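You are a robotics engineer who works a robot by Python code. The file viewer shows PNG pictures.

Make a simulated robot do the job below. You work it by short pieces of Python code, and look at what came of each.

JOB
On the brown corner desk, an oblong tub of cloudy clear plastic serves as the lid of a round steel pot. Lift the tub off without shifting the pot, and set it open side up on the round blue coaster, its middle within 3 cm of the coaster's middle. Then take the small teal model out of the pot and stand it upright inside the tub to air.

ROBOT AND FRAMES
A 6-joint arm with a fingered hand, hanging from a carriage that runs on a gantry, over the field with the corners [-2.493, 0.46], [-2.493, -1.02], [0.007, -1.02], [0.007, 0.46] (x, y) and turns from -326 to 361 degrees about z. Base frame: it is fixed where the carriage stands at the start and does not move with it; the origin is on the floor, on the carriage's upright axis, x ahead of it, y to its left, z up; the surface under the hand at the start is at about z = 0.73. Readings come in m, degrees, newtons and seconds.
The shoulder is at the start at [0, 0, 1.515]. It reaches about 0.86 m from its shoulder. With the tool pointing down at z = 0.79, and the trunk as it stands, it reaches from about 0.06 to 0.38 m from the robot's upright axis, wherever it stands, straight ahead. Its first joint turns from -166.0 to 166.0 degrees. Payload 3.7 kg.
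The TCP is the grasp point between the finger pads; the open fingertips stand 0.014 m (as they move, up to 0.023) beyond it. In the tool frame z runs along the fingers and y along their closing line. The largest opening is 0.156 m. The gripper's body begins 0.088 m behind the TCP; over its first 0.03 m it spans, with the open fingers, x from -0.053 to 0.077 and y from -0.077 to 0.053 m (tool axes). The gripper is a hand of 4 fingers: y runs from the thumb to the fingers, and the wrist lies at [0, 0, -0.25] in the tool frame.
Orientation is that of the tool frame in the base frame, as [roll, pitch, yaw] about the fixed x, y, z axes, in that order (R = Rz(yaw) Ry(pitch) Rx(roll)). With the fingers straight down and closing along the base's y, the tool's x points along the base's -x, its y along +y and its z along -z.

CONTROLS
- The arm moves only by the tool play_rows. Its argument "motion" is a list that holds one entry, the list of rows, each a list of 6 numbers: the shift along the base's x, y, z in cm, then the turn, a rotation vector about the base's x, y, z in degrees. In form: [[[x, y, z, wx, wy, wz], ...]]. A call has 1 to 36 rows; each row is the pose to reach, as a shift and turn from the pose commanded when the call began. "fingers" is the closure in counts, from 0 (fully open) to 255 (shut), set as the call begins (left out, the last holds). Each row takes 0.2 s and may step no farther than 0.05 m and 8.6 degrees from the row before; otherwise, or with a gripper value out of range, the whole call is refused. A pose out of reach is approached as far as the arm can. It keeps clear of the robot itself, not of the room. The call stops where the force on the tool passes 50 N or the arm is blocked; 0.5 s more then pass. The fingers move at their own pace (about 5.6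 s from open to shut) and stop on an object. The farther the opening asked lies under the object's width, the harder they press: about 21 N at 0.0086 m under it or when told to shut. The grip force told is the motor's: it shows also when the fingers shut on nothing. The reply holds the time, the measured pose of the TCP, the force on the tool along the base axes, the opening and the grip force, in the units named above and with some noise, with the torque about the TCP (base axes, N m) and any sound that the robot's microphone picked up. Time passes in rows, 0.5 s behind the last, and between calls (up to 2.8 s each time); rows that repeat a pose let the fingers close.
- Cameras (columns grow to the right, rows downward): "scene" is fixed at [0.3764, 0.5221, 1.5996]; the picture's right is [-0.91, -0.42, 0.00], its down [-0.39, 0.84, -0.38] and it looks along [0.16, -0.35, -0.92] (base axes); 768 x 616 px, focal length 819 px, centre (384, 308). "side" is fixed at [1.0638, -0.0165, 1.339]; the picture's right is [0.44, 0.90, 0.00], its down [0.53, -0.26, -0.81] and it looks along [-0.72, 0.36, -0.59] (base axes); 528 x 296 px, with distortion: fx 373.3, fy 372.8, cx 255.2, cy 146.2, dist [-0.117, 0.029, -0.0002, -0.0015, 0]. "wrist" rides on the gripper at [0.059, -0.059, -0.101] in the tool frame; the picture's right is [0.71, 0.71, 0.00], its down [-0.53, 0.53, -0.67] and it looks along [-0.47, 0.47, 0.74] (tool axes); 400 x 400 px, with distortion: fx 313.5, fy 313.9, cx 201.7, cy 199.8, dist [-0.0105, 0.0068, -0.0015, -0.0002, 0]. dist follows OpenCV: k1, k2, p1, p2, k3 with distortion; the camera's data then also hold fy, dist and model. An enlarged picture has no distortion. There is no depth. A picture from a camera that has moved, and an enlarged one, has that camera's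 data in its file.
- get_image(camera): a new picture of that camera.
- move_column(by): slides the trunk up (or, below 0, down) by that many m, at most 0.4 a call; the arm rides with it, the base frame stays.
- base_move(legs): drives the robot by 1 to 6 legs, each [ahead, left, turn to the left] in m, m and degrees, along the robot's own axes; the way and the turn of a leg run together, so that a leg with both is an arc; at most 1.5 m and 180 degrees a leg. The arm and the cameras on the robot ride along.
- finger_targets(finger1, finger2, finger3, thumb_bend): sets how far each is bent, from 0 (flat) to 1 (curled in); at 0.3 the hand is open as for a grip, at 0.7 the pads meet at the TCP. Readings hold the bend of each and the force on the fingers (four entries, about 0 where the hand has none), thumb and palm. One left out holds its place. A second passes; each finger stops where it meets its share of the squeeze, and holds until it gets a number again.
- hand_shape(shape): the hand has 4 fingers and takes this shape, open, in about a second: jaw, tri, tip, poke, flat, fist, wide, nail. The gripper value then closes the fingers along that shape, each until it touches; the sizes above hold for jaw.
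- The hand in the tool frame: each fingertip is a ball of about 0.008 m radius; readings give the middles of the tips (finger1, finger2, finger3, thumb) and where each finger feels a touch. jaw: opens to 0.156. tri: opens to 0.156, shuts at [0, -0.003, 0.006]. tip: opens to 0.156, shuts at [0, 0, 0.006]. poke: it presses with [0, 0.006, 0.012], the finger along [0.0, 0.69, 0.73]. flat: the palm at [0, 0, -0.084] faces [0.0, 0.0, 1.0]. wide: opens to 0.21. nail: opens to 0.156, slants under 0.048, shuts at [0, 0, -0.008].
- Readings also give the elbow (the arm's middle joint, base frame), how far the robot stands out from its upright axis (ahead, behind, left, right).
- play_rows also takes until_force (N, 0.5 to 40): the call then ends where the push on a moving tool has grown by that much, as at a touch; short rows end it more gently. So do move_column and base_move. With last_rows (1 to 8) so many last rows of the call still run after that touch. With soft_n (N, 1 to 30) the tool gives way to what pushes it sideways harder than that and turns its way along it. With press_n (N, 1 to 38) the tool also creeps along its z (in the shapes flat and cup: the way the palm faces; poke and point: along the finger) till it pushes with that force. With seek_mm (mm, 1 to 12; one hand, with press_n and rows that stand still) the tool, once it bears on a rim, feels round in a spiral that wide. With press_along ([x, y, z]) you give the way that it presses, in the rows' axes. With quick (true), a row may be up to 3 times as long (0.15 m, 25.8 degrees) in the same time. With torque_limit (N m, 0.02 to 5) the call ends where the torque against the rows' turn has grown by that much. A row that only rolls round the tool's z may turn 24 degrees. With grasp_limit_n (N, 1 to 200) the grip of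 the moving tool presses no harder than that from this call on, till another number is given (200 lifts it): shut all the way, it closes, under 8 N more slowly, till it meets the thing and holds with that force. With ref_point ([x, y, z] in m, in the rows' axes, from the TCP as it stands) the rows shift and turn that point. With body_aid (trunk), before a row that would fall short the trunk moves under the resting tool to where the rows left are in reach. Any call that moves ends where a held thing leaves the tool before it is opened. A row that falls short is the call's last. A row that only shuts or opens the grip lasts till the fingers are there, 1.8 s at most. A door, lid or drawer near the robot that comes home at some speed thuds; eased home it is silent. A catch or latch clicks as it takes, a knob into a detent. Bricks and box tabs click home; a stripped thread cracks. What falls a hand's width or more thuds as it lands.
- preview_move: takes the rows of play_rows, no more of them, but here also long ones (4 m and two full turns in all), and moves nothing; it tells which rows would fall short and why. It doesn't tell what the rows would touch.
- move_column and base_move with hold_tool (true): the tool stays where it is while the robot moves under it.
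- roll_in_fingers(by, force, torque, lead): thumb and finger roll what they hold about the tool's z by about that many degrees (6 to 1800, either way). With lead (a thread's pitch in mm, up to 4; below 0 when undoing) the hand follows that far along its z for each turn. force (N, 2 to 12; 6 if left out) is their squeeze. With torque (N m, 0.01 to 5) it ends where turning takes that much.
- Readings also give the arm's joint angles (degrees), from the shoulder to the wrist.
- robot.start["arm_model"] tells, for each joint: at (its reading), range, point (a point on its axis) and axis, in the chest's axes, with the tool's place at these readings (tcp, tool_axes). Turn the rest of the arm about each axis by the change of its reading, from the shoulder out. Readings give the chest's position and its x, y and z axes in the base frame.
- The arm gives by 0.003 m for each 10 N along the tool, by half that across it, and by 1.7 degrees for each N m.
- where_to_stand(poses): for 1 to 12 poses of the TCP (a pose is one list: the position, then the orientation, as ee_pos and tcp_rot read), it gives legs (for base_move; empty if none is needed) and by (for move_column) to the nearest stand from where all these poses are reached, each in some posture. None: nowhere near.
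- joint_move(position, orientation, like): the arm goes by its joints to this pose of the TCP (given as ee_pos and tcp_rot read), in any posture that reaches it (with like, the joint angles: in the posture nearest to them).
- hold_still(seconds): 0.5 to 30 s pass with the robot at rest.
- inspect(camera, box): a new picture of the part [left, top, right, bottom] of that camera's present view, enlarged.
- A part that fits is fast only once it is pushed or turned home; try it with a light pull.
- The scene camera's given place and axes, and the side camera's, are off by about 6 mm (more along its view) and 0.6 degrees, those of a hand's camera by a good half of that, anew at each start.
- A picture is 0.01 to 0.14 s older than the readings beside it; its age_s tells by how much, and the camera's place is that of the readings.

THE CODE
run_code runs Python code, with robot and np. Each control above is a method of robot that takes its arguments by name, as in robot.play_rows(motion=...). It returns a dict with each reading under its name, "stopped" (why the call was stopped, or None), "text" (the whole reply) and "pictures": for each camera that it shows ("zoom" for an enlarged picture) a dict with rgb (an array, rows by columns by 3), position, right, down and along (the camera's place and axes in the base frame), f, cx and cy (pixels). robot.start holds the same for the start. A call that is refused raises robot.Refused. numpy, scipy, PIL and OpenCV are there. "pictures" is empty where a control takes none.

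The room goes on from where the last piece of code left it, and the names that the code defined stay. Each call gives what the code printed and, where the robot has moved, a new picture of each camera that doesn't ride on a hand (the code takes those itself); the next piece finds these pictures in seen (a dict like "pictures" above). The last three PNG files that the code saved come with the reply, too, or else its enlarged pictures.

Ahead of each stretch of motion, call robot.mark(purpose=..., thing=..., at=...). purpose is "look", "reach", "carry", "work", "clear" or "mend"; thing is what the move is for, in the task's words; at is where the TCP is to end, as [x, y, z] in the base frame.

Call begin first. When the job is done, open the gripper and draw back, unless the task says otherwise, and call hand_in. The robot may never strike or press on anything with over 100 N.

Request:
begin()

```text
The code runs in /workdir/runs/start0.
t: 0.0
ee_pos: [0.3847, 0.2427, 1.0645]
tcp_rot: [-179.9, -0.1, -180.0]
contact_force: [-0.3, 0.0, 0.5]
moment: [-0.01, 0.01, 0.01]
finger_gap: 0.1562
grip_force: 0.1
shape: jaw
bend: [0.3, 0.3, 0.3, 0.3]
finger forces: [0.1, 0.0, 0.0, 0.0, 0.0, 0.0]
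fingertips: [[0.0862, 0.0007, 0.0053], [0.0009, 0.0866, 0.0066], [-0.0858, 0.0003, 0.0061], [0.0002, -0.0855, 0.0062]]
joint angles: [-32.4, 29.8, 0.0, 84.3, 0.0, -114.1, -57.6]
elbow: [0.1686, 0.107, 1.2376]
trunk travel left (down, up): [-0.582, 0.097]
robot x, y, heading: [-0.001, 0.0017, 0.2]
stands out: [0.48, 0.094, 0.339, 0.094]
chest position: [0.0002, -0.0008, 1.5148]
chest axes: [[1.0, 0.0, 0.0], [0.0, 1.0, 0.0], [0.0, 0.0, 1.0]]
at 0 s; pictures: scene, side
```

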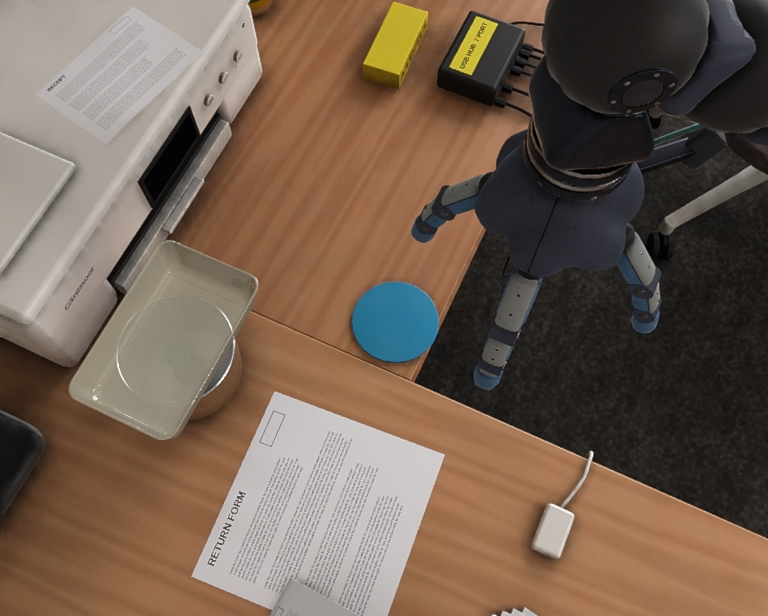

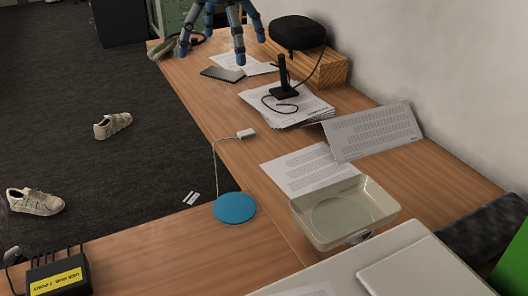

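```python
print(robot.start.keys())
for k,v in robot.start.items():
    if k not in('pictures','text'): print(k,v)
for c,p in robot.start['pictures'].items():
    print(c,{k:(v if k!='rgb' else v.shape) for k,v in p.items()})
z1=robot.inspect(camera='scene',box=[40,220,290,460])
z2=robot.inspect(camera='side',box=[275,160,415,265])
w=robot.get_image(camera='wrist')
from PIL import Image
for n,r in (('z1',z1),('z2',z2),('w',w)):
    p=list(r['pictures'].values())[0]
    print({k:(v if k!='rgb' else v.shape) for k,v in p.items()})
    Image.fromarray(p['rgb']).save(n+'.png')
```

```text
dict_keys(['stopped', 'text', 't', 'ee_pos', 'tcp_rot', 'contact_force', 'moment', 'finger_gap', 'grip_force', 'shape', 'bend', 'finger forces', 'fingertips', 'joint angles', 'elbow', 'trunk travel left (down, up)', 'robot x, y, heading', 'stands out', 'chest position', 'chest axes', 'pictures', 'arm_model'])
stopped None
t 0.0
ee_pos [0.3847, 0.2427, 1.0645]
tcp_rot [-179.9, -0.1, -180.0]
contact_force [-0.3, 0.0, 0.5]
moment [-0.01, 0.01, 0.01]
finger_gap 0.1562
grip_force 0.1
shape jaw
bend [0.3, 0.3, 0.3, 0.3]
finger forces [0.1, 0.0, 0.0, 0.0, 0.0, 0.0]
fingertips [[0.0862, 0.0007, 0.0053], [0.0009, 0.0866, 0.0066], [-0.0858, 0.0003, 0.0061], [0.0002, -0.0855, 0.0062]]
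joint angles [-32.4, 29.8, 0.0, 84.3, 0.0, -114.1, -57.6]
elbow [0.1686, 0.107, 1.2376]
trunk travel left (down, up) [-0.582, 0.097]
robot x, y, heading [-0.001, 0.0017, 0.2]
stands out [0.48, 0.094, 0.339, 0.094]
chest position [0.0002, -0.0008, 1.5148]
chest axes [[1.0, 0.0, 0.0], [0.0, 1.0, 0.0], [0.0, 0.0, 1.0]]
arm_model {'at': [-32.38, 29.79, 0.0, 84.28, 0.0, -114.08, -57.63], 'range': [[-164.0, 164.0], [-66.0, 124.0], [0.0, 0.0], [2.0, 147.0], [-84.0, 84.0], [-115.0, 115.0], [-172.0, 172.0]], 'point': [[0.0, 0.0, 0.0984], [0.0, 0.0, 0.0], [0.0427, 0.0271, -0.0883], [0.1681, 0.1066, -0.2771], [0.3286, 0.2084, -0.2306], [0.385, 0.2441, -0.2008], [0.385, 0.2441, -0.2708]], 'axis': [[0.0, 0.0, -1.0], [0.5355, -0.8445, 0.0], [0.0, 0.0, 0.0], [0.5355, -0.8445, 0.0], [0.3445, 0.2184, -0.913], [0.5355, -0.8446, 0.0], [0.0, 0.0, -1.0]], 'slides': [False, False, False, False, False, False, False], 'tcp': [0.385, 0.2441, -0.4511], 'tool_axes': [[-1.0, 0.0, 0.0], [0.0, 1.0, 0.0], [0.0, 0.0, -1.0]]}
scene {'position': array([0.3764, 0.5221, 1.5996]), 'right': array([-0.907 , -0.4211,  0.    ]), 'down': array([-0.3889,  0.8377, -0.3835]), 'along': array([ 0.1615, -0.3478, -0.9235]), 'f': 819.4, 'cx': 384.0, 'cy': 308.0, 'age_s': 0.029, 'rgb': (616, 768, 3)}
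wrist {'position': array([0.3274, 0.1856, 1.166 ]), 'right': array([-0.7075,  0.7067,  0.0012]), 'down': array([0.5256, 0.5251, 0.6692]), 'along': array([ 0.4723,  0.4741, -0.7431]), 'f': 313.5, 'cx': 201.7, 'cy': 199.8, 'fy': 313.9, 'dist': array([-0.0105,  0.0068, -0.0015, -0.0002,  0.    ]), 'model': 'radial', 'age_s': 0.03, 'rgb': (400, 400, 3)}
side {'position': array([ 1.0638, -0.0165,  1.339 ]), 'right': array([0.4443, 0.8959, 0.    ]), 'down': array([ 0.5297, -0.2627, -0.8064]), 'along': array([-0.7225,  0.3583, -0.5913]), 'f': 373.3, 'cx': 255.2, 'cy': 146.2, 'fy': 372.8, 'dist': array([-0.117 ,  0.029 , -0.0002, -0.0015,  0.    ]), 'model': 'radial', 'age_s': 0.023, 'rgb': (296, 528, 3)}
{'position': array([0.3764, 0.5221, 1.5996]), 'right': array([-0.907 , -0.4211,  0.    ]), 'down': array([-0.3889,  0.8377, -0.3835]), 'along': array([ 0.1615, -0.3478, -0.9235]), 'f': 2103.1, 'cx': 946.1, 'cy': 225.9, 'age_s': 0.029, 'rgb': (616, 768, 3)}
{'position': array([ 1.0638, -0.0165,  1.339 ]), 'right': array([0.4443, 0.8959, 0.    ]), 'down': array([ 0.5297, -0.2627, -0.8064]), 'along': array([-0.7225,  0.3583, -0.5913]), 'f': 1010.3, 'cx': 12.9, 'cy': -37.4, 'age_s': 0.023, 'rgb': (296, 528, 3)}
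{'position': array([0.3274, 0.1856, 1.166 ]), 'right': array([-0.7075,  0.7067,  0.0012]), 'down': array([0.5256, 0.5251, 0.6692]), 'along': array([ 0.4723,  0.4741, -0.7431]), 'f': 313.5, 'cx': 201.7, 'cy': 199.8, 'fy': 313.9, 'dist': array([-0.0105,  0.0068, -0.0015, -0.0002,  0.    ]), 'model': 'radial', 'age_s': 0.03, 'rgb': (400, 400, 3)}
at 0 s; pictures: z1.png, z2.png, w.png
```

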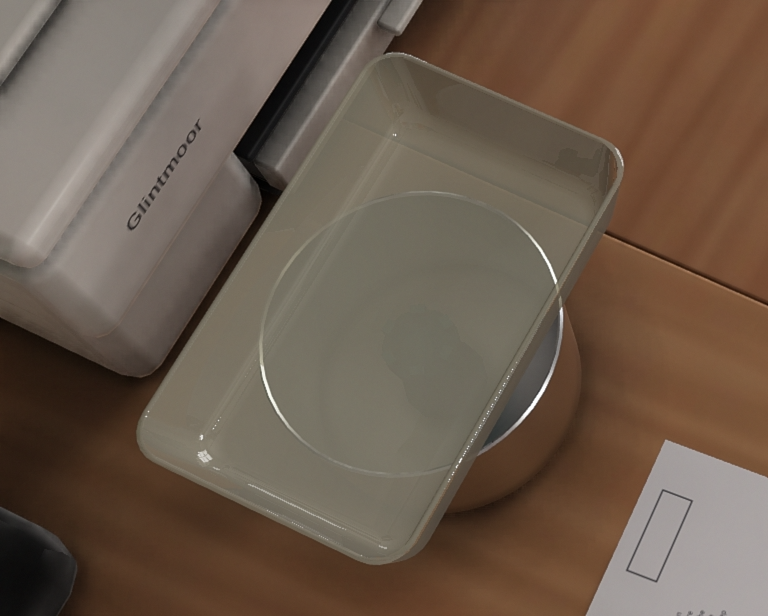

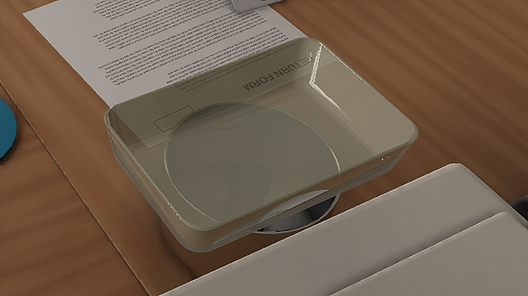

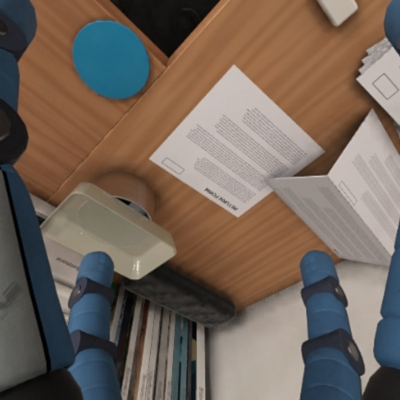

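```python
import cv2
def pic(r): return list(r['pictures'].values())[0]
def ray(p,u,v):
    fy=p.get('fy',p['f'])
    if 'dist' in p:
        K=np.array([[p['f'],0,p['cx']],[0,fy,p['cy']],[0,0,1]])
        x,y=cv2.undistortPoints(np.array([[[u,v]]],float),K,np.array(p['dist']))[0,0]
    else: x=(u-p['cx'])/p['f'];y=(v-p['cy'])/fy
    d=x*np.array(p['right'])+y*np.array(p['down'])+np.array(p['along'])
    return np.array(p['position']),d/np.linalg.norm(d)
def onz(p,u,v,z):
    o,d=ray(p,u,v); return o+d*(z-o[2])/d[2]
def proj(p,P):
    P=np.atleast_2d(P)-np.array(p['position'])
    X=np.stack([P@p['right'],P@p['down'],P@p['along']],1)
    K=np.array([[p['f'],0,p['cx']],[0,p.get('fy',p['f']),p['cy']],[0,0,1]])
    return cv2.projectPoints(X,np.zeros(3),np.zeros(3),K,np.array(p.get('dist',np.zeros(5))))[0][:,0]
def tri(obs):
    A=np.zeros((3,3));b=np.zeros(3);rs=[]
    for p,u,v in obs:
        o,d=ray(p,u,v);M=np.eye(3)-np.outer(d,d);A+=M;b+=M@o;rs.append((o,M))
    X=np.linalg.solve(A,b)
    return X.round(4),[round(float(np.linalg.norm(M@(X-o))),4) for o,M in rs]
def save(p,n,s=1):
    im=Image.fromarray(p['rgb'])
    if s!=1: im=im.resize((int(im.width*s),int(im.height*s)),Image.LANCZOS)
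    im.save(n+'.png')
Z1=pic(z1);Z2=pic(z2);W0=pic(w)
S0=robot.start['pictures']['scene'];D0=robot.start['pictures']['side']
Z3=pic(robot.inspect(camera='wrist',box=[30,150,190,310]))
save(Z3,'z3',2);save(Z2,'z2',2)
print('coaster',tri([(S0,395,321),(D0,234,207.5),(W0,110.5,59)]))
print('paper',tri([(S0,274,392),(D0,259,165),(W0,149,159)]))
print('paper',tri([(S0,444,455),(W0,234,65)]))
for a,b in [((388,54),(200,234)),((621,151),(105,113)),((396,562),(316,39)),((138,443),(418,133))]:
    print(tri([(Z1,*a),(Z2,*b)]))
```

```text
coaster (array([0.5108, 0.2027, 0.732 ]), [0.0019, 0.0019, 0.0035])
paper (array([0.5422, 0.3083, 0.8307]), [0.0573, 0.0518, 0.0067])
paper (array([0.3997, 0.3218, 0.7305]), [0.0012, 0.0012])
(array([0.7508, 0.2638, 0.8347]), [0.0036, 0.0036])
(array([0.6405, 0.2629, 0.841 ]), [0.0017, 0.0017])
(array([0.6399, 0.4453, 0.8384]), [0.0047, 0.0047])
(array([0.7495, 0.4449, 0.8383]), [0.0022, 0.0022])
at 0 s; pictures: z3.png, z2.png
```

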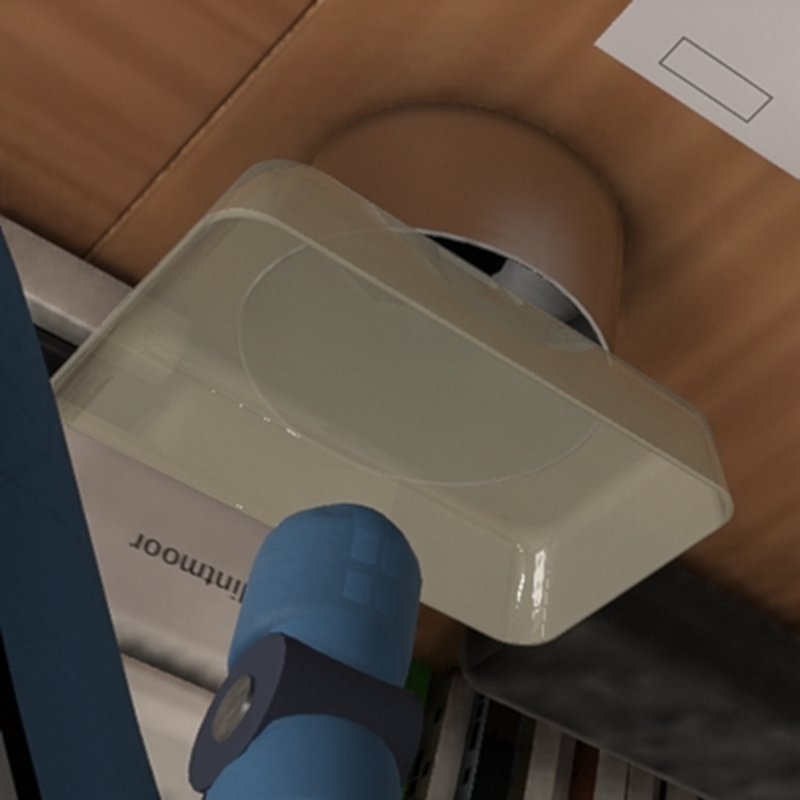

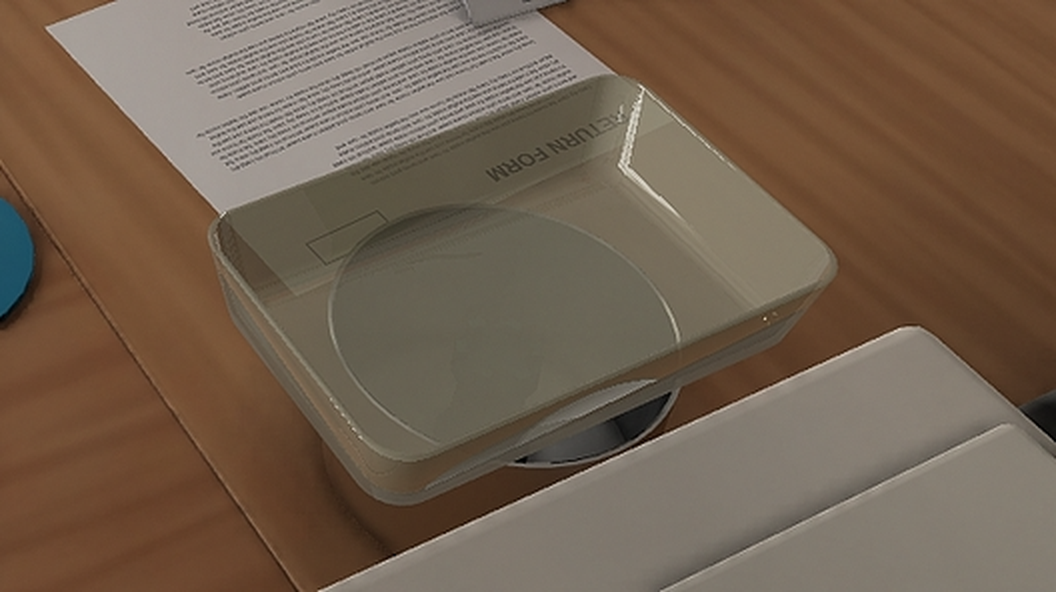

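```python
def avg(cam,box,n=4):
    ps=[pic(robot.inspect(camera=cam,box=box)) for _ in range(n)]
    p=dict(ps[0]);p['f32']=np.mean([q['rgb'].astype(float) for q in ps],0);p['rgb']=p['f32'].astype(np.uint8);return p
A=avg('scene',[110,290,250,410]);B=avg('side',[295,185,383,245])
def enh(p,roi,n,s=1):
    a=p['f32'];r=a[roi[1]:roi[3],roi[0]:roi[2]].reshape(-1,3)
    lo=np.percentile(r,1,0);hi=np.percentile(r,99,0)
    e=np.clip((cv2.GaussianBlur(a,(0,0),1)-lo)/(hi-lo)*200+25,0,255).astype(np.uint8)
    save({'rgb':e},n,s)
enh(A,(250,200,480,450),'a');enh(B,(170,100,300,200),'b',2)
C=pic(robot.inspect(camera='scene',box=[390,120,700,400]));save(C,'c')
```

```text
at 0 s; pictures: a.png, b.png, c.png
```

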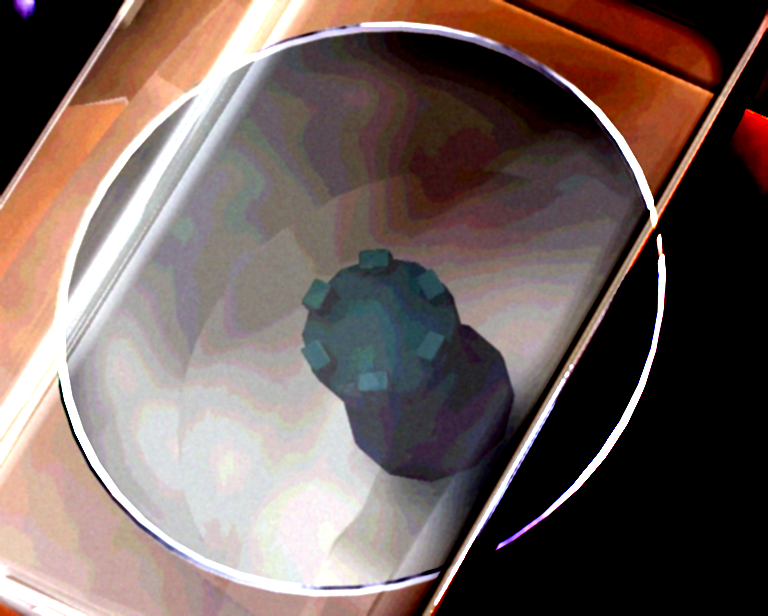

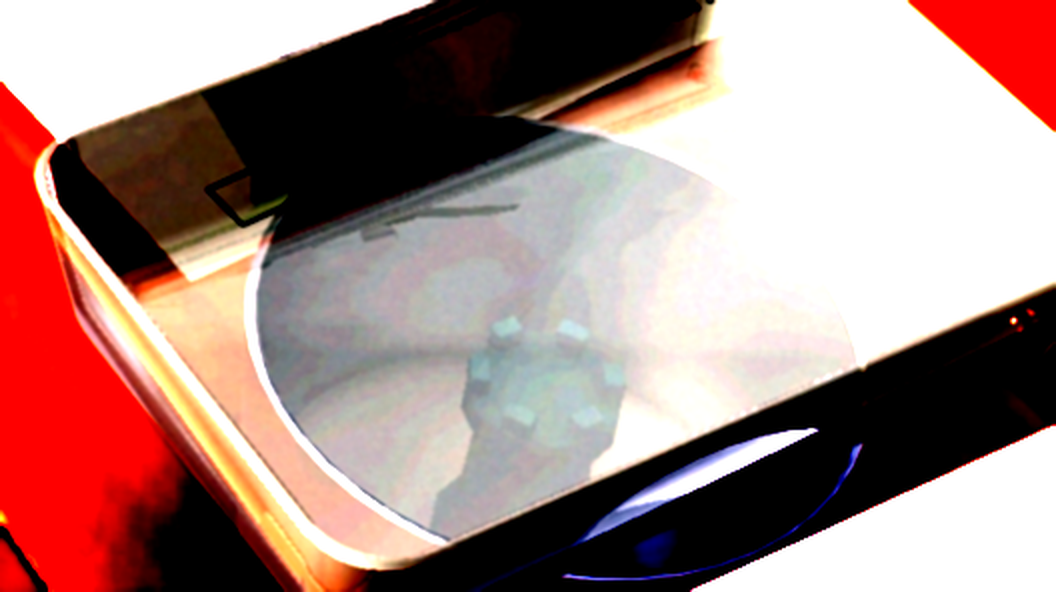

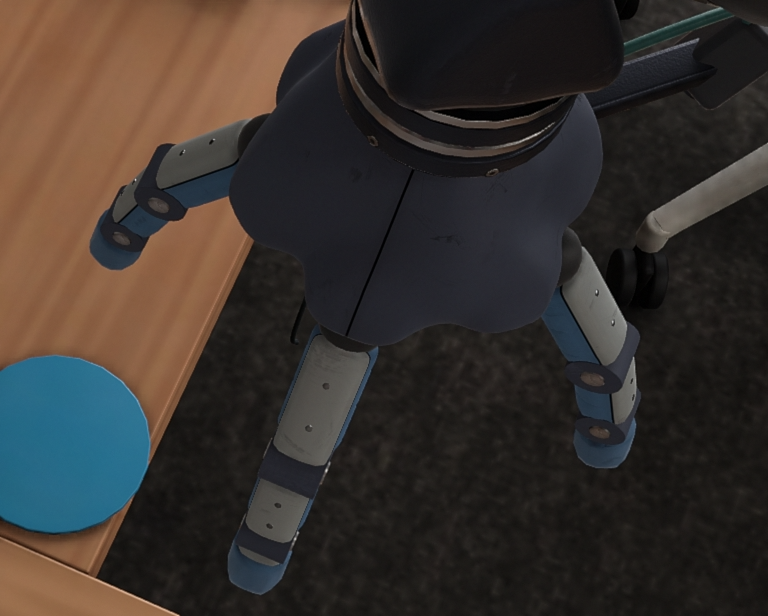

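```python
print('rook top',tri([(A,373,319.5),(B,273.3,185.3)]))
E1=avg('scene',[160,260,460,600],1);save(E1,'e1')
E2=avg('side',[195,115,395,235],1);save(E2,'e2',2)
E3=avg('wrist',[50,0,330,280],1);save(E3,'e3',2)
```

```text
rook top (array([0.6945, 0.3543, 0.788 ]), [0.0017, 0.0017])
at 0 s; pictures: e1.png, e2.png, e3.png
```

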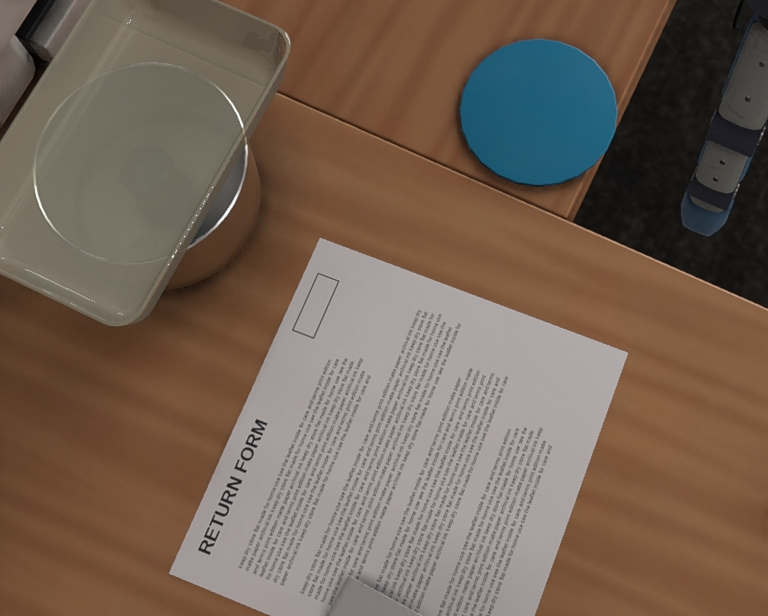

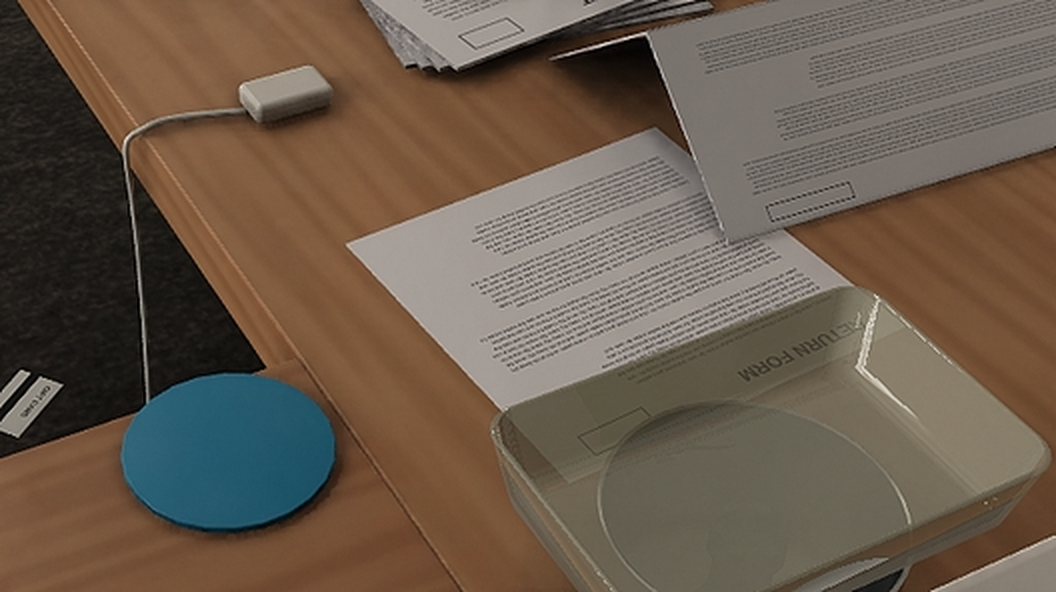

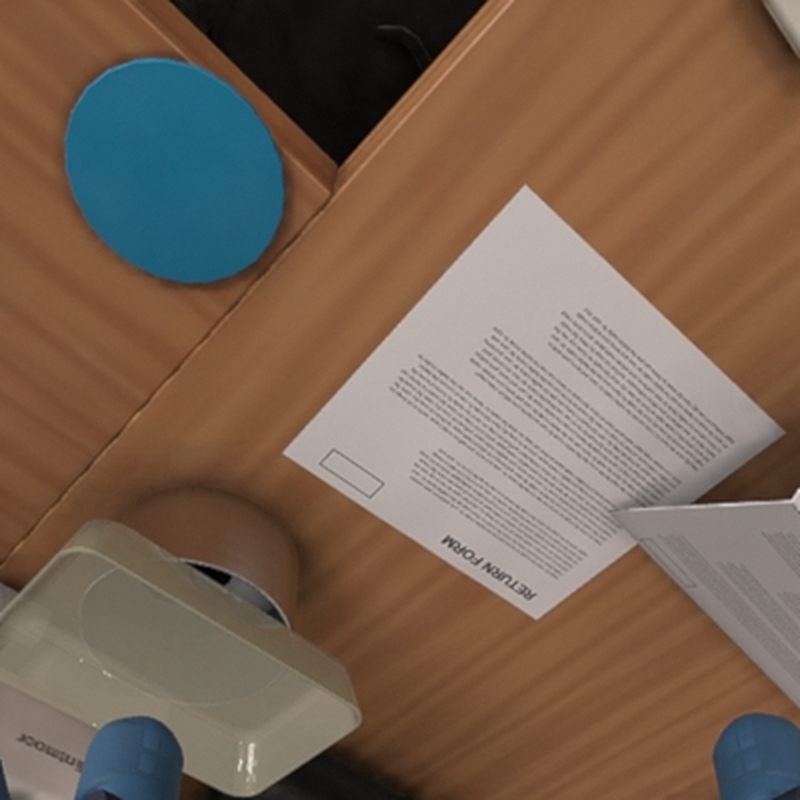

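```python
from scipy.optimize import least_squares
from scipy.spatial.transform import Rotation as Ro, Slerp
def corr(p,c):
    q=dict(p);R=Ro.from_rotvec(c[3:]).as_matrix()
    q['position']=np.array(p['position'])+c[:3]
    for k in('right','down','along'): q[k]=R@np.array(p[k])
    return q
h=lambda L:[(u/2-.25,v/2-.25) for u,v in L]
# cam idx 0 scene 1 side 2 wrist
pts={'p1':[(0,E1,(320,238)),(2,E3,h([(283,453)])[0])],
 'p2':[(0,E1,(628,353)),(1,E2,h([(346,244)])[0]),(2,E3,h([(526,185)])[0])],
 'p3':[(0,E1,(169,573)),(2,E3,h([(537,619)])[0])],
 'p4':[(1,E2,h([(656,127)])[0]),(2,E3,h([(785,433)])[0])],
 'b1':[(0,E1,(318,273)),(1,Z2,h([(305,243)])[0]),(2,Z3,h([(659,64)])[0])],
 'b2':[(0,E1,(313.5,338)),(1,Z2,h([(380,211)])[0]),(2,Z3,h([(772,98)])[0])],
 'tent':[(0,E1,(351,575)),(1,E2,h([(727,243)])[0]),(2,E3,h([(612,514)])[0])],
 'rook':[(0,A,(373,319.5)),(1,B,(273.3,185.3))]}
pts['b1'][1]=(1,Z2,h([(319,264)])[0])
coast=[(0,E1,[(540,39),(617,114),(460,111),(538,183)]),(1,E2,h([(122,452),(335,443),(232,373),(225,528)])),(2,E3,h([(66,150),(152,58),(285,190),(195,283)]))]
pot=[(0,A,[(390,25),(662,280),(62,335),(330,591),(570,494),(150,515),(600,125),(120,170)]),(1,Z2,h([(331,315),(680,340),(465,203),(560,467)])),(2,Z3,h([(240,315),(460,484),(470,241),(570,301),(606,347),(270,266)]))]
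tub=[(0,Z1,[(450,73),(560,120),(250,246),(180,361),(200,484),(330,548),(600,237),(450,502)]),
     (1,Z2,h([(300,180),(550,89),(700,132),(800,218),(560,402),(760,318),(260,327),(340,423)])),
     (2,Z3,h([(150,276),(100,330),(400,293),(650,443),(650,578),(600,613),(450,614),(200,490)]))]
names=list(pts)
def unpack(x): return x[:18].reshape(3,6),x[18:22],x[22:26],x[26:32],x[32],x[33:].reshape(-1,3)
def res(x):
    c,co,po,tu,zt,P=unpack(x);r=[]
    for i,s in enumerate((1,1,.55)): r+=list(c[i,:3]/(.005*s))+list(c[i,3:]/np.radians(.45*s))
    for n,X in zip(names,P):
        for i,p,uv in pts[n]:
            o,d=ray(corr(p,c[i]),*uv);r+=list(np.cross(X-o,d)/.0007)
        if n!='rook': r.append((X[2]-zt)/.001)
    for g,obs in((co,coast),(po,pot)):
        for i,p,L in obs:
            q=corr(p,c[i])
            for uv in L: r.append((np.linalg.norm(onz(q,*uv,g[2])[:2]-g[:2])-g[3])/.001)
    for i,p,L in tub:
        q=corr(p,c[i])
        for uv in L:
            d=onz(q,*uv,tu[2])[:2]-tu[:2];a=tu[5];d=np.array([[np.cos(a),np.sin(a)],[-np.sin(a),np.cos(a)]])@d
            r.append(max(abs(d[0])-tu[3],abs(d[1])-tu[4])/.0015)
    r.append((zt-.73)/.004)
    return np.array(r)
x0=np.r_[np.zeros(18),.511,.203,.735,.05,.694,.354,.8,.06,.695,.354,.838,.06,.095,0,.73,np.concatenate([tri([(p,*uv) for i,p,uv in pts[n]])[0] for n in names])]
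s=least_squares(res,x0,loss='soft_l1',x_scale=.001)
CC,CO,PO,TU,ZT,PP=unpack(s.x)
np.set_printoptions(precision=4,suppress=True,linewidth=150)
print(CC[:,:3],np.degrees(CC[:,3:]));print('coaster',CO,'pot',PO,'tub',TU,ZT);print(dict(zip(names,PP)));print(np.round(res(s.x),1))
Sc=corr(S0,CC[0]);Dc=corr(D0,CC[1])
print('printer corner',tri([(corr(Z1,CC[0]),25,262),(corr(Z2,CC[1]),456,164)]), onz(corr(Z1,CC[0]),150,375,.73))
print('rook base',onz(corr(A,CC[0]),428,398,.735),'r',np.linalg.norm(onz(A,345,398,.738)-onz(A,513,398,.738))/2,'top r',np.linalg.norm(onz(A,303,330,.782)-onz(A,459,325,.782))/2)
print('antenna',onz(Dc,284,92,.75),'box',onz(Dc,320,90,.73),'desk edge',onz(Dc,160,70,.73),onz(Dc,215,150,.73))
```

```text
[[ 0.0006  0.0003  0.0071]
 [-0.0025  0.002   0.0015]
 [ 0.0005 -0.0007 -0.0043]] [[-0.107  -0.0627 -0.0205]
 [-0.3576 -0.1921  0.136 ]
 [-0.0363 -0.0035 -0.0637]]
coaster [0.5119 0.2014 0.7351 0.0494] pot [0.6965 0.3502 0.8011 0.0608] tub [0.6957 0.3507 0.84   0.0607 0.0955 0.0014] 0.7314635469366492
{'p1': array([0.599 , 0.3326, 0.7312]), 'p2': array([0.4   , 0.3186, 0.7312]), 'p3': array([0.5845, 0.5416, 0.7307]), 'p4': array([0.3859, 0.5264, 0.7315]), 'b1': array([0.5893, 0.3522, 0.732 ]), 'b2': array([0.5736, 0.3896, 0.7316]), 'tent': array([0.4909, 0.5001, 0.7322]), 'rook': array([0.6968, 0.3505, 0.7903])}
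[ 0.1  0.1  1.4 -0.2 -0.1 -0.  -0.5  0.4  0.3 -0.8 -0.4  0.3  0.2 -0.2 -1.6 -0.1 -0.  -0.3  0.2 -0.1  0.1 -0.2  0.2 -0.1 -0.2  0.1  0.4 -0.1  0.1
 -0.2 -0.2 -0.3 -0.1 -0.1 -0.3  0.4 -0.3  0.1 -0.7  0.5 -0.  -0.8  0.3  0.2 -0.2 -0.3  0.  -0.   0.1  1.1 -0.5  0.4 -1.9  0.9  2.   0.4 -0.5  0.1
  0.5 -0.2  0.2 -0.1  0.9  0.1 -0.7 -0.6  0.1 -0.3  0.1 -0.4 -0.3 -0.  -0.6 -0.   0.5  3.1 -0.4  0.9  0.7  0.1 -0.1  0.  -0.1  0.   0.1  0.3  0.2
  0.2 -1.1 -0.6  0.2 -0.2 -0.1 -0.4  0.6  0.5  0.1  0.4 -0.2 -0.1  0.1  0.2 -1.7 -1.3 -0.7 -0.7  0.5  1.   0.7  0.2 -0.1  0.3 -1.   0.6  0.6 -0.3
 -0.2  0.3 -0.5 -0.6 -0.2  0.9  1.   0.2 -0.1 -0.3  0.4 -0.   0.7  1.6  0.6 -0.5 -0.6 -1.1 -0.9  0.2  0.6 -0.3 -0.2  0.4]
printer corner (array([0.8073, 0.4045, 0.883 ]), [0.0006, 0.0006]) [0.8184 0.4015 0.73  ]
rook base [0.6985 0.3496 0.735 ] r 0.018086026919649015 top r 0.016002087844579717
antenna [0.1186 0.5539 0.75  ] box [0.1292 0.6928 0.73  ] desk edge [-0.2848  0.237   0.73  ] [0.2891 0.2418 0.73  ]
at 0 s; pictures: none, as the robot has not moved
```

```python
R0=Ro.from_euler('xyz',[180,0,180],degrees=True)
def Rt(tilt,roll=0,yaw=0): return Ro.from_euler('z',yaw,degrees=True)*Ro.from_euler('y',-tilt,degrees=True)*Ro.from_euler('z',roll,degrees=True)*R0
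def pose(P,R): return [float(v) for v in P]+[float(v) for v in R.as_euler('xyz',degrees=True)]
print(Rt(20,45).as_matrix(),Rt(20,45).apply([.059,-.059,-.101]))
for t in (0,15,19,20,21,22,24,27,30):
    r=robot.where_to_stand(poses=[pose([.6925,.35,.79],Rt(t))]);print(t,r['text'])
print(robot.where_to_stand(poses=[pose([.638,.35,.828],Rt(16,45)),pose([.455,.2,.762],Rt(16,45))])['text'])
# tub bottom outline
for p,i,L in ((Z3,2,h([(320,173),(380,208),(660,378),(690,396),(240,170)])),(Z2,1,h([(440,492),(500,469),(700,379),(760,352),(260,352),(330,447)]))):
    for uv in L: print(i,onz(corr(p,CC[i]),*uv,.802)[:2]-TU[:2])
# finger joints
Cc=corr(C,CC[0])
def ony(p,u,v,y):
    o,d=ray(p,u,v);return o+d*(y-o[1])/d[1]
for uv,y in (((158,205),.254),((121,238),.253),((113,247),.244),((591,379),.254),((600,432),.253),((603,441),.244),((560,255),.244)):
    print(uv,ony(Cc,*uv,y)-np.array([.385,.244,1.064]))
```

```text
[[-0.6645 -0.6645  0.342 ]
 [-0.7071  0.7071  0.    ]
 [-0.2418 -0.2418 -0.9397]] [-0.0345 -0.0834  0.0949]
0 legs: None
by: None
15 legs: None
by: None
19 legs: None
by: None
20 legs: None
by: None
21 legs: None
by: None
22 legs: None
by: None
24 legs: None
by: None
27 legs: None
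by: None
30 legs: [[0.0, 0.3, 0.0]]
by: -0.5
legs: None
by: None
2 [-0.0474 -0.0713]
2 [-0.0483 -0.051 ]
2 [-0.0507  0.0574]
2 [-0.0511  0.0703]
2 [-0.0316 -0.0887]
1 [ 0.0501 -0.0626]
1 [ 0.0513 -0.0396]
1 [0.0508 0.045 ]
1 [0.0507 0.0718]
1 [-0.0266 -0.0836]
1 [ 0.0189 -0.0845]
(158, 205) [0.0725 0.01   0.0481]
(121, 238) [0.0839 0.009  0.0157]
(113, 247) [ 0.0896  0.     -0.0105]
(591, 379) [-0.0688  0.01    0.0481]
(600, 432) [-0.081   0.009   0.0163]
(603, 441) [-0.086   0.     -0.0065]
(560, 255) [-0.0437  0.      0.0904]
at 0 s; pictures: scene, side
```

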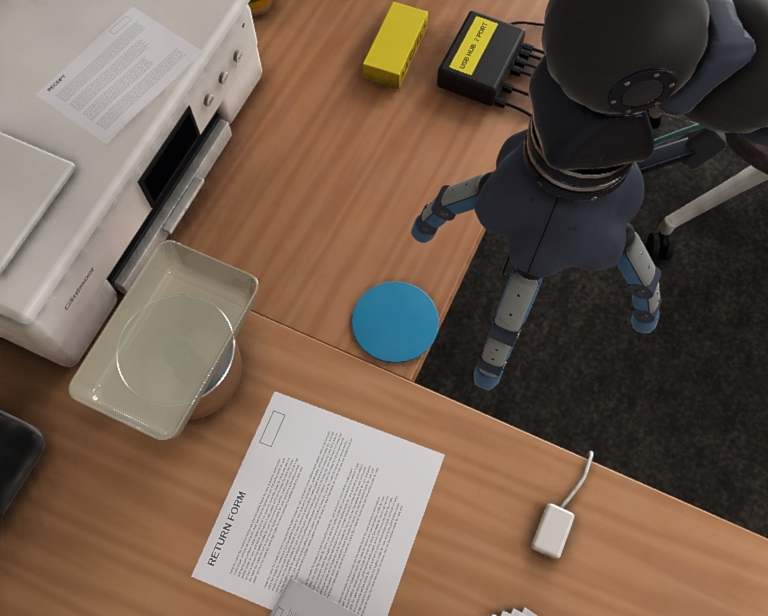

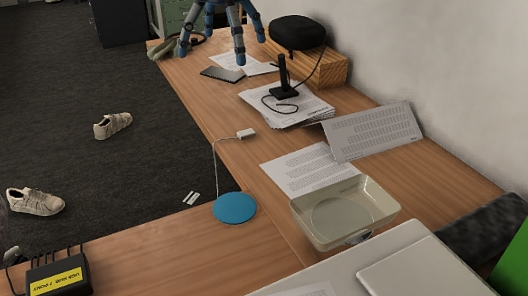

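```python
Pst=np.array([.385,.2441,1.0639]);az=32.38
def rel_pose(rad,dz,tilt,roll=0):
    P=np.array([rad*np.cos(np.radians(az)),rad*np.sin(np.radians(az)),1.515+dz])
    return P,Rt(tilt,roll,az)
def row(P,R,P0=Pst,Rb=R0): return [float(v) for v in np.r_[(P-P0)*100,np.degrees((R*Rb.inv()).as_rotvec())]]
for rad,dz,t in ((.63,-.43,16),(.63,-.38,16),(.63,-.33,16),(.63,-.43,20),(.63,-.38,20),(.686,-.27,20),(.686,-.27,21),(.686,-.27,22),(.686,-.27,23),(.686,-.27,24),(.686,-.27,26),(.686,-.27,28),(.686,-.27,30),(.686,-.33,24),(.686,-.33,26)):
    P,R=rel_pose(rad,dz,t)
    wv=P-R.apply([0,0,.25])-[0,0,1.515]
    r=robot.preview_move(motion=[[row(P,R)]]);print(rad,dz,t,round(np.linalg.norm(wv),4),r['text'])
```

```text
0.63 -0.43 16 0.5923 would fall short: row 1 (row 1: the arm can't take that pose from this posture; short by 0.048 m and 9.0 degrees; another posture of the arm reaches the last pose; with body_aid the robot looks for a place from which the rows are in reach)
fingertips at the last pose, as now bent (base frame): [[0.464, 0.294, 1.056], [0.487, 0.411, 1.079], [0.603, 0.383, 1.103], [0.579, 0.266, 1.079]]
0.63 -0.38 16 0.5782 every row is in reach
fingertips at the last pose, as now bent (base frame): [[0.464, 0.294, 1.106], [0.487, 0.411, 1.129], [0.603, 0.383, 1.153], [0.579, 0.266, 1.129]]
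0.63 -0.33 16 0.5682 every row is in reach
fingertips at the last pose, as now bent (base frame): [[0.464, 0.294, 1.156], [0.487, 0.411, 1.179], [0.603, 0.383, 1.203], [0.579, 0.266, 1.179]]
0.63 -0.43 20 0.5784 would fall short: row 1 (row 1: the arm can't take that pose from this posture; short by 0.054 m and 12.0 degrees; another posture of the arm reaches the last pose; with body_aid the robot looks for a place from which the rows are in reach)
fingertips at the last pose, as now bent (base frame): [[0.466, 0.295, 1.05], [0.488, 0.411, 1.079], [0.602, 0.382, 1.109], [0.58, 0.266, 1.079]]
0.63 -0.38 20 0.5635 every row is in reach
fingertips at the last pose, as now bent (base frame): [[0.466, 0.295, 1.1], [0.488, 0.411, 1.129], [0.602, 0.382, 1.159], [0.58, 0.266, 1.129]]
0.686 -0.27 20 0.6015 every row is in reach
fingertips at the last pose, as now bent (base frame): [[0.513, 0.325, 1.21], [0.535, 0.441, 1.239], [0.649, 0.412, 1.269], [0.627, 0.296, 1.239]]
0.686 -0.27 21 0.5975 every row is in reach
fingertips at the last pose, as now bent (base frame): [[0.513, 0.326, 1.209], [0.535, 0.441, 1.239], [0.649, 0.412, 1.27], [0.627, 0.296, 1.239]]
0.686 -0.27 22 0.5936 every row is in reach
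fingertips at the last pose, as now bent (base frame): [[0.514, 0.326, 1.207], [0.535, 0.441, 1.239], [0.649, 0.411, 1.272], [0.627, 0.296, 1.239]]
0.686 -0.27 23 0.5897 every row is in reach
fingertips at the last pose, as now bent (base frame): [[0.514, 0.326, 1.206], [0.535, 0.441, 1.24], [0.648, 0.411, 1.273], [0.627, 0.296, 1.239]]
0.686 -0.27 24 0.5858 every row is in reach
fingertips at the last pose, as now bent (base frame): [[0.515, 0.327, 1.205], [0.535, 0.441, 1.24], [0.648, 0.411, 1.275], [0.627, 0.296, 1.24]]
0.686 -0.27 26 0.5782 every row is in reach
fingertips at the last pose, as now bent (base frame): [[0.516, 0.327, 1.202], [0.535, 0.441, 1.24], [0.647, 0.41, 1.277], [0.628, 0.296, 1.24]]
0.686 -0.27 28 0.5708 every row is in reach
fingertips at the last pose, as now bent (base frame): [[0.518, 0.328, 1.199], [0.536, 0.442, 1.24], [0.646, 0.41, 1.28], [0.628, 0.296, 1.24]]
0.686 -0.27 30 0.5635 every row is in reach
fingertips at the last pose, as now bent (base frame): [[0.519, 0.329, 1.197], [0.536, 0.442, 1.24], [0.645, 0.409, 1.283], [0.628, 0.296, 1.24]]
0.686 -0.33 24 0.5931 would fall short: row 1 (row 1: the arm can't take that pose from this posture; short by 0.064 m and 10.0 degrees; another posture of the arm reaches the last pose; with body_aid the robot looks for a place from which the rows are in reach)
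fingertips at the last pose, as now bent (base frame): [[0.515, 0.327, 1.145], [0.535, 0.441, 1.18], [0.648, 0.411, 1.215], [0.627, 0.296, 1.18]]
0.686 -0.33 26 0.5859 would fall short: row 1 (row 1: the arm can't take that pose from this posture; short by 0.065 m and 10.0 degrees; another posture of the arm reaches the last pose; with body_aid the robot looks for a place from which the rows are in reach)
fingertips at the last pose, as now bent (base frame): [[0.516, 0.327, 1.142], [0.535, 0.441, 1.18], [0.647, 0.41, 1.217], [0.628, 0.296, 1.18]]
at 0 s; pictures: scene, side
```

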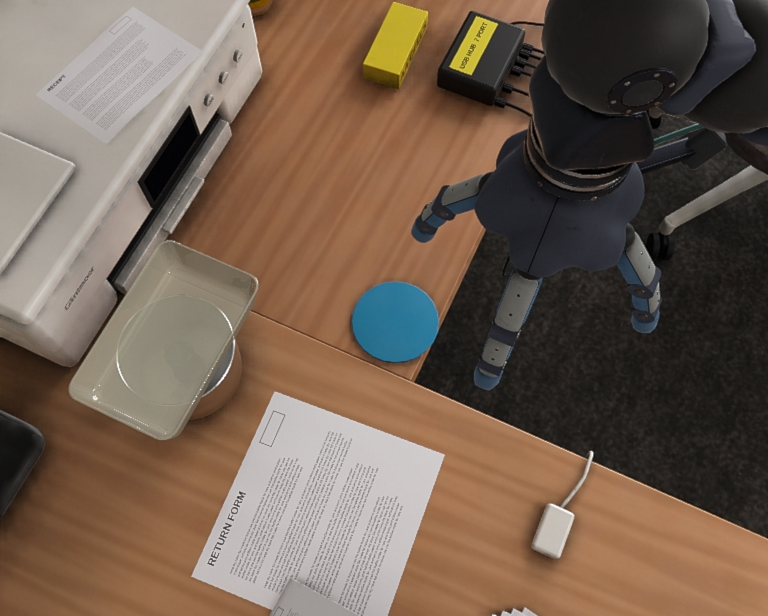

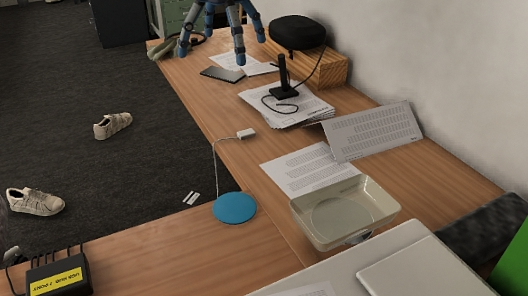

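```python
AM=robot.start['arm_model']
def fk(q,full=False):
    R=np.eye(3);t=np.zeros(3);ax=[];pt=[]
    for i in range(7):
        a=np.array(AM['axis'][i]);p=np.array(AM['point'][i])
        ax.append(R@a);pt.append(R@p+t)
        if i==2: continue
        Ri=Ro.from_rotvec(a/np.linalg.norm(a)*np.radians(q[i]-AM['at'][i])).as_matrix()
        t=R@(p-Ri@p)+t;R=R@Ri
    P=R@np.array(AM['tcp'])+t;Rr=Ro.from_matrix(R@np.array(AM['tool_axes']).T)
    return (P,Rr,ax,pt) if full else (P,Rr)
def ikp(rad,dz,tilt):
    def f(x):
        P,R=fk([0,x[0],0,x[1],0,x[2],0]);z=R.apply([0,0,1])
        return [P[0]-rad,P[2]-dz,np.arctan2(z[0],-z[2])-np.radians(tilt)]
    s=least_squares(f,[30,80,-110],bounds=([-66,13.4,-150],[124,147,115]),xtol=1e-12,ftol=1e-12,gtol=1e-12);x=s.x
    P,R,ax,pt=fk([0,x[0],0,x[1],0,x[2],0],True)
    J=np.array([[np.cross(ax[i],P-pt[i])[1],ax[i][0],ax[i][2]] for i in (0,4,6)])
    return x.round(1),'sing deg',round(np.degrees(np.linalg.det(J)/pt[4][0]),1),'elbow',pt[3].round(3),'err',round(np.linalg.norm(s.fun),4)
print(ikp(.456,-.451,0))
for a in [(.63,-.36,18),(.63,-.33,18),(.63,-.30,18),(.47,-.45,18),(.47,-.42,18),(.47,-.39,18),(.47,-.36,18),(.523,-.36,23),(.523,-.3,23),(.523,-.25,23),(.685,-.24,22),(.685,-.2,22),(.685,-.24,23),(.685,-.2,23),(.685,-.22,25),(.685,-.17,22),(.685,-.17,21)]: print(a,ikp(*a))
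```

```text
(array([  29.8,   84.3, -114.1]), 'sing deg', np.float64(27.4), 'elbow', array([ 0.199,  0.   , -0.277]), 'err', np.float64(0.0))
(0.63, -0.36, 18) (array([ 52.6,  57.1, -91.7]), 'sing deg', np.float64(4.6), 'elbow', array([ 0.291,  0.   , -0.178]), 'err', np.float64(0.0))
(0.63, -0.33, 18) (array([ 54.3,  60. , -96.3]), 'sing deg', np.float64(9.8), 'elbow', array([ 0.296,  0.   , -0.169]), 'err', np.float64(0.0))
(0.63, -0.3, 18) (array([  56.5,   61.9, -100.5]), 'sing deg', np.float64(14.5), 'elbow', array([ 0.302,  0.   , -0.158]), 'err', np.float64(0.0))
(0.47, -0.45, 18) (array([  18.9,  100. , -100.9]), 'sing deg', np.float64(16.9), 'elbow', array([ 0.143,  0.   , -0.31 ]), 'err', np.float64(0.0))
(0.47, -0.42, 18) (array([  21. ,  103.7, -106.7]), 'sing deg', np.float64(23.3), 'elbow', array([ 0.154,  0.   , -0.304]), 'err', np.float64(0.0))
(0.47, -0.39, 18) (array([  23.5,  106.8, -112.4]), 'sing deg', np.float64(29.2), 'elbow', array([ 0.168,  0.   , -0.297]), 'err', np.float64(0.0))
(0.47, -0.36, 18) (array([  26.5,  109.4, -117.9]), 'sing deg', np.float64(34.6), 'elbow', array([ 0.183,  0.   , -0.288]), 'err', np.float64(0.0))
(0.523, -0.36, 23) (array([  30.1,  100.5, -107.6]), 'sing deg', np.float64(24.4), 'elbow', array([ 0.201,  0.   , -0.276]), 'err', np.float64(0.0))
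(0.523, -0.3, 23) (array([  36.4,  104.2, -117.6]), 'sing deg', np.float64(34.1), 'elbow', array([ 0.229,  0.   , -0.253]), 'err', np.float64(0.0))
(0.523, -0.25, 23) (array([  42.5,  105.6, -125.1]), 'sing deg', np.float64(40.5), 'elbow', array([ 0.255,  0.   , -0.227]), 'err', np.float64(0.0))
(0.685, -0.24, 22) (array([ 71.1,  41.4, -90.5]), 'sing deg', np.float64(3.5), 'elbow', array([ 0.332, -0.   , -0.077]), 'err', np.float64(0.0))
(0.685, -0.2, 22) (array([ 75.2,  40.8, -94. ]), 'sing deg', np.float64(7.4), 'elbow', array([ 0.337, -0.   , -0.053]), 'err', np.float64(0.0))
(0.685, -0.24, 23) (array([ 69.6,  44.4, -91. ]), 'sing deg', np.float64(4.3), 'elbow', array([ 0.33 , -0.   , -0.086]), 'err', np.float64(0.0))
(0.685, -0.2, 23) (array([ 73.7,  43.9, -94.6]), 'sing deg', np.float64(8.3), 'elbow', array([ 0.336, -0.   , -0.062]), 'err', np.float64(0.0))
(0.685, -0.22, 25) (array([ 68.9,  49.7, -93.6]), 'sing deg', np.float64(7.5), 'elbow', array([ 0.329, -0.   , -0.089]), 'err', np.float64(0.0))
(0.685, -0.17, 22) (array([ 79. ,  38.8, -95.7]), 'sing deg', np.float64(9.4), 'elbow', array([ 0.34, -0.  , -0.03]), 'err', np.float64(0.0))
(0.685, -0.17, 21) (array([ 80.8,  34.8, -94.6]), 'sing deg', np.float64(8.0), 'elbow', array([ 0.341, -0.   , -0.019]), 'err', np.float64(0.0))
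at 0 s; pictures: none, as the robot has not moved
```

```python
def show(r):
    for k in('stopped','t','ee_pos','tcp_rot','contact_force','moment','finger_gap','grip_force','bend','finger forces','fingertips','joint angles','elbow','robot x, y, heading','chest position','chest axes'):
        print(k,r.get(k))
robot.mark(purpose='reach',thing='clear plastic tub',at=[.638,.351,.828])
th=np.radians(-32.38);k=np.sin(th/2)/(th/2)
v=Ro.from_euler('z',-th/2).apply([.006,.35,0])/k
r=robot.base_move(legs=[[float(v[0]),float(v[1]),-32.38]]);print(r['text'])
W1=pic(robot.get_image(camera='wrist'));save(W1,'w',2)
```

```text
t: 2.4
ee_pos: [0.4628, 0.3539, 1.0642]
tcp_rot: [-180.0, 0.0, 147.7]
contact_force: [0.3, 0.6, 0.4]
moment: [-0.02, 0.02, -0.03]
finger_gap: 0.1562
grip_force: 0.1
shape: jaw
bend: [0.3, 0.3, 0.3, 0.3]
finger forces: [0.1, 0.1, 0.0, 0.1, 0.0, 0.1]
fingertips: [[0.0862, 0.0007, 0.0053], [0.0009, 0.0866, 0.0066], [-0.0858, 0.0003, 0.0061], [0.0002, -0.0855, 0.0062]]
joint angles: [-32.4, 29.8, 0.0, 84.3, 0.0, -114.1, -57.6]
elbow: [0.207, 0.3511, 1.2356]
trunk travel left (down, up): [-0.582, 0.097]
robot x, y, heading: [0.0097, 0.354, -32.3]
stands out: [0.48, 0.094, 0.339, 0.094]
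chest position: [0.0083, 0.3528, 1.5146]
chest axes: [[0.8458, -0.5335, 0.0], [0.5335, 0.8458, 0.0], [0.0, 0.0, 1.0]]
at 2 s; pictures: scene, side, w.png
```

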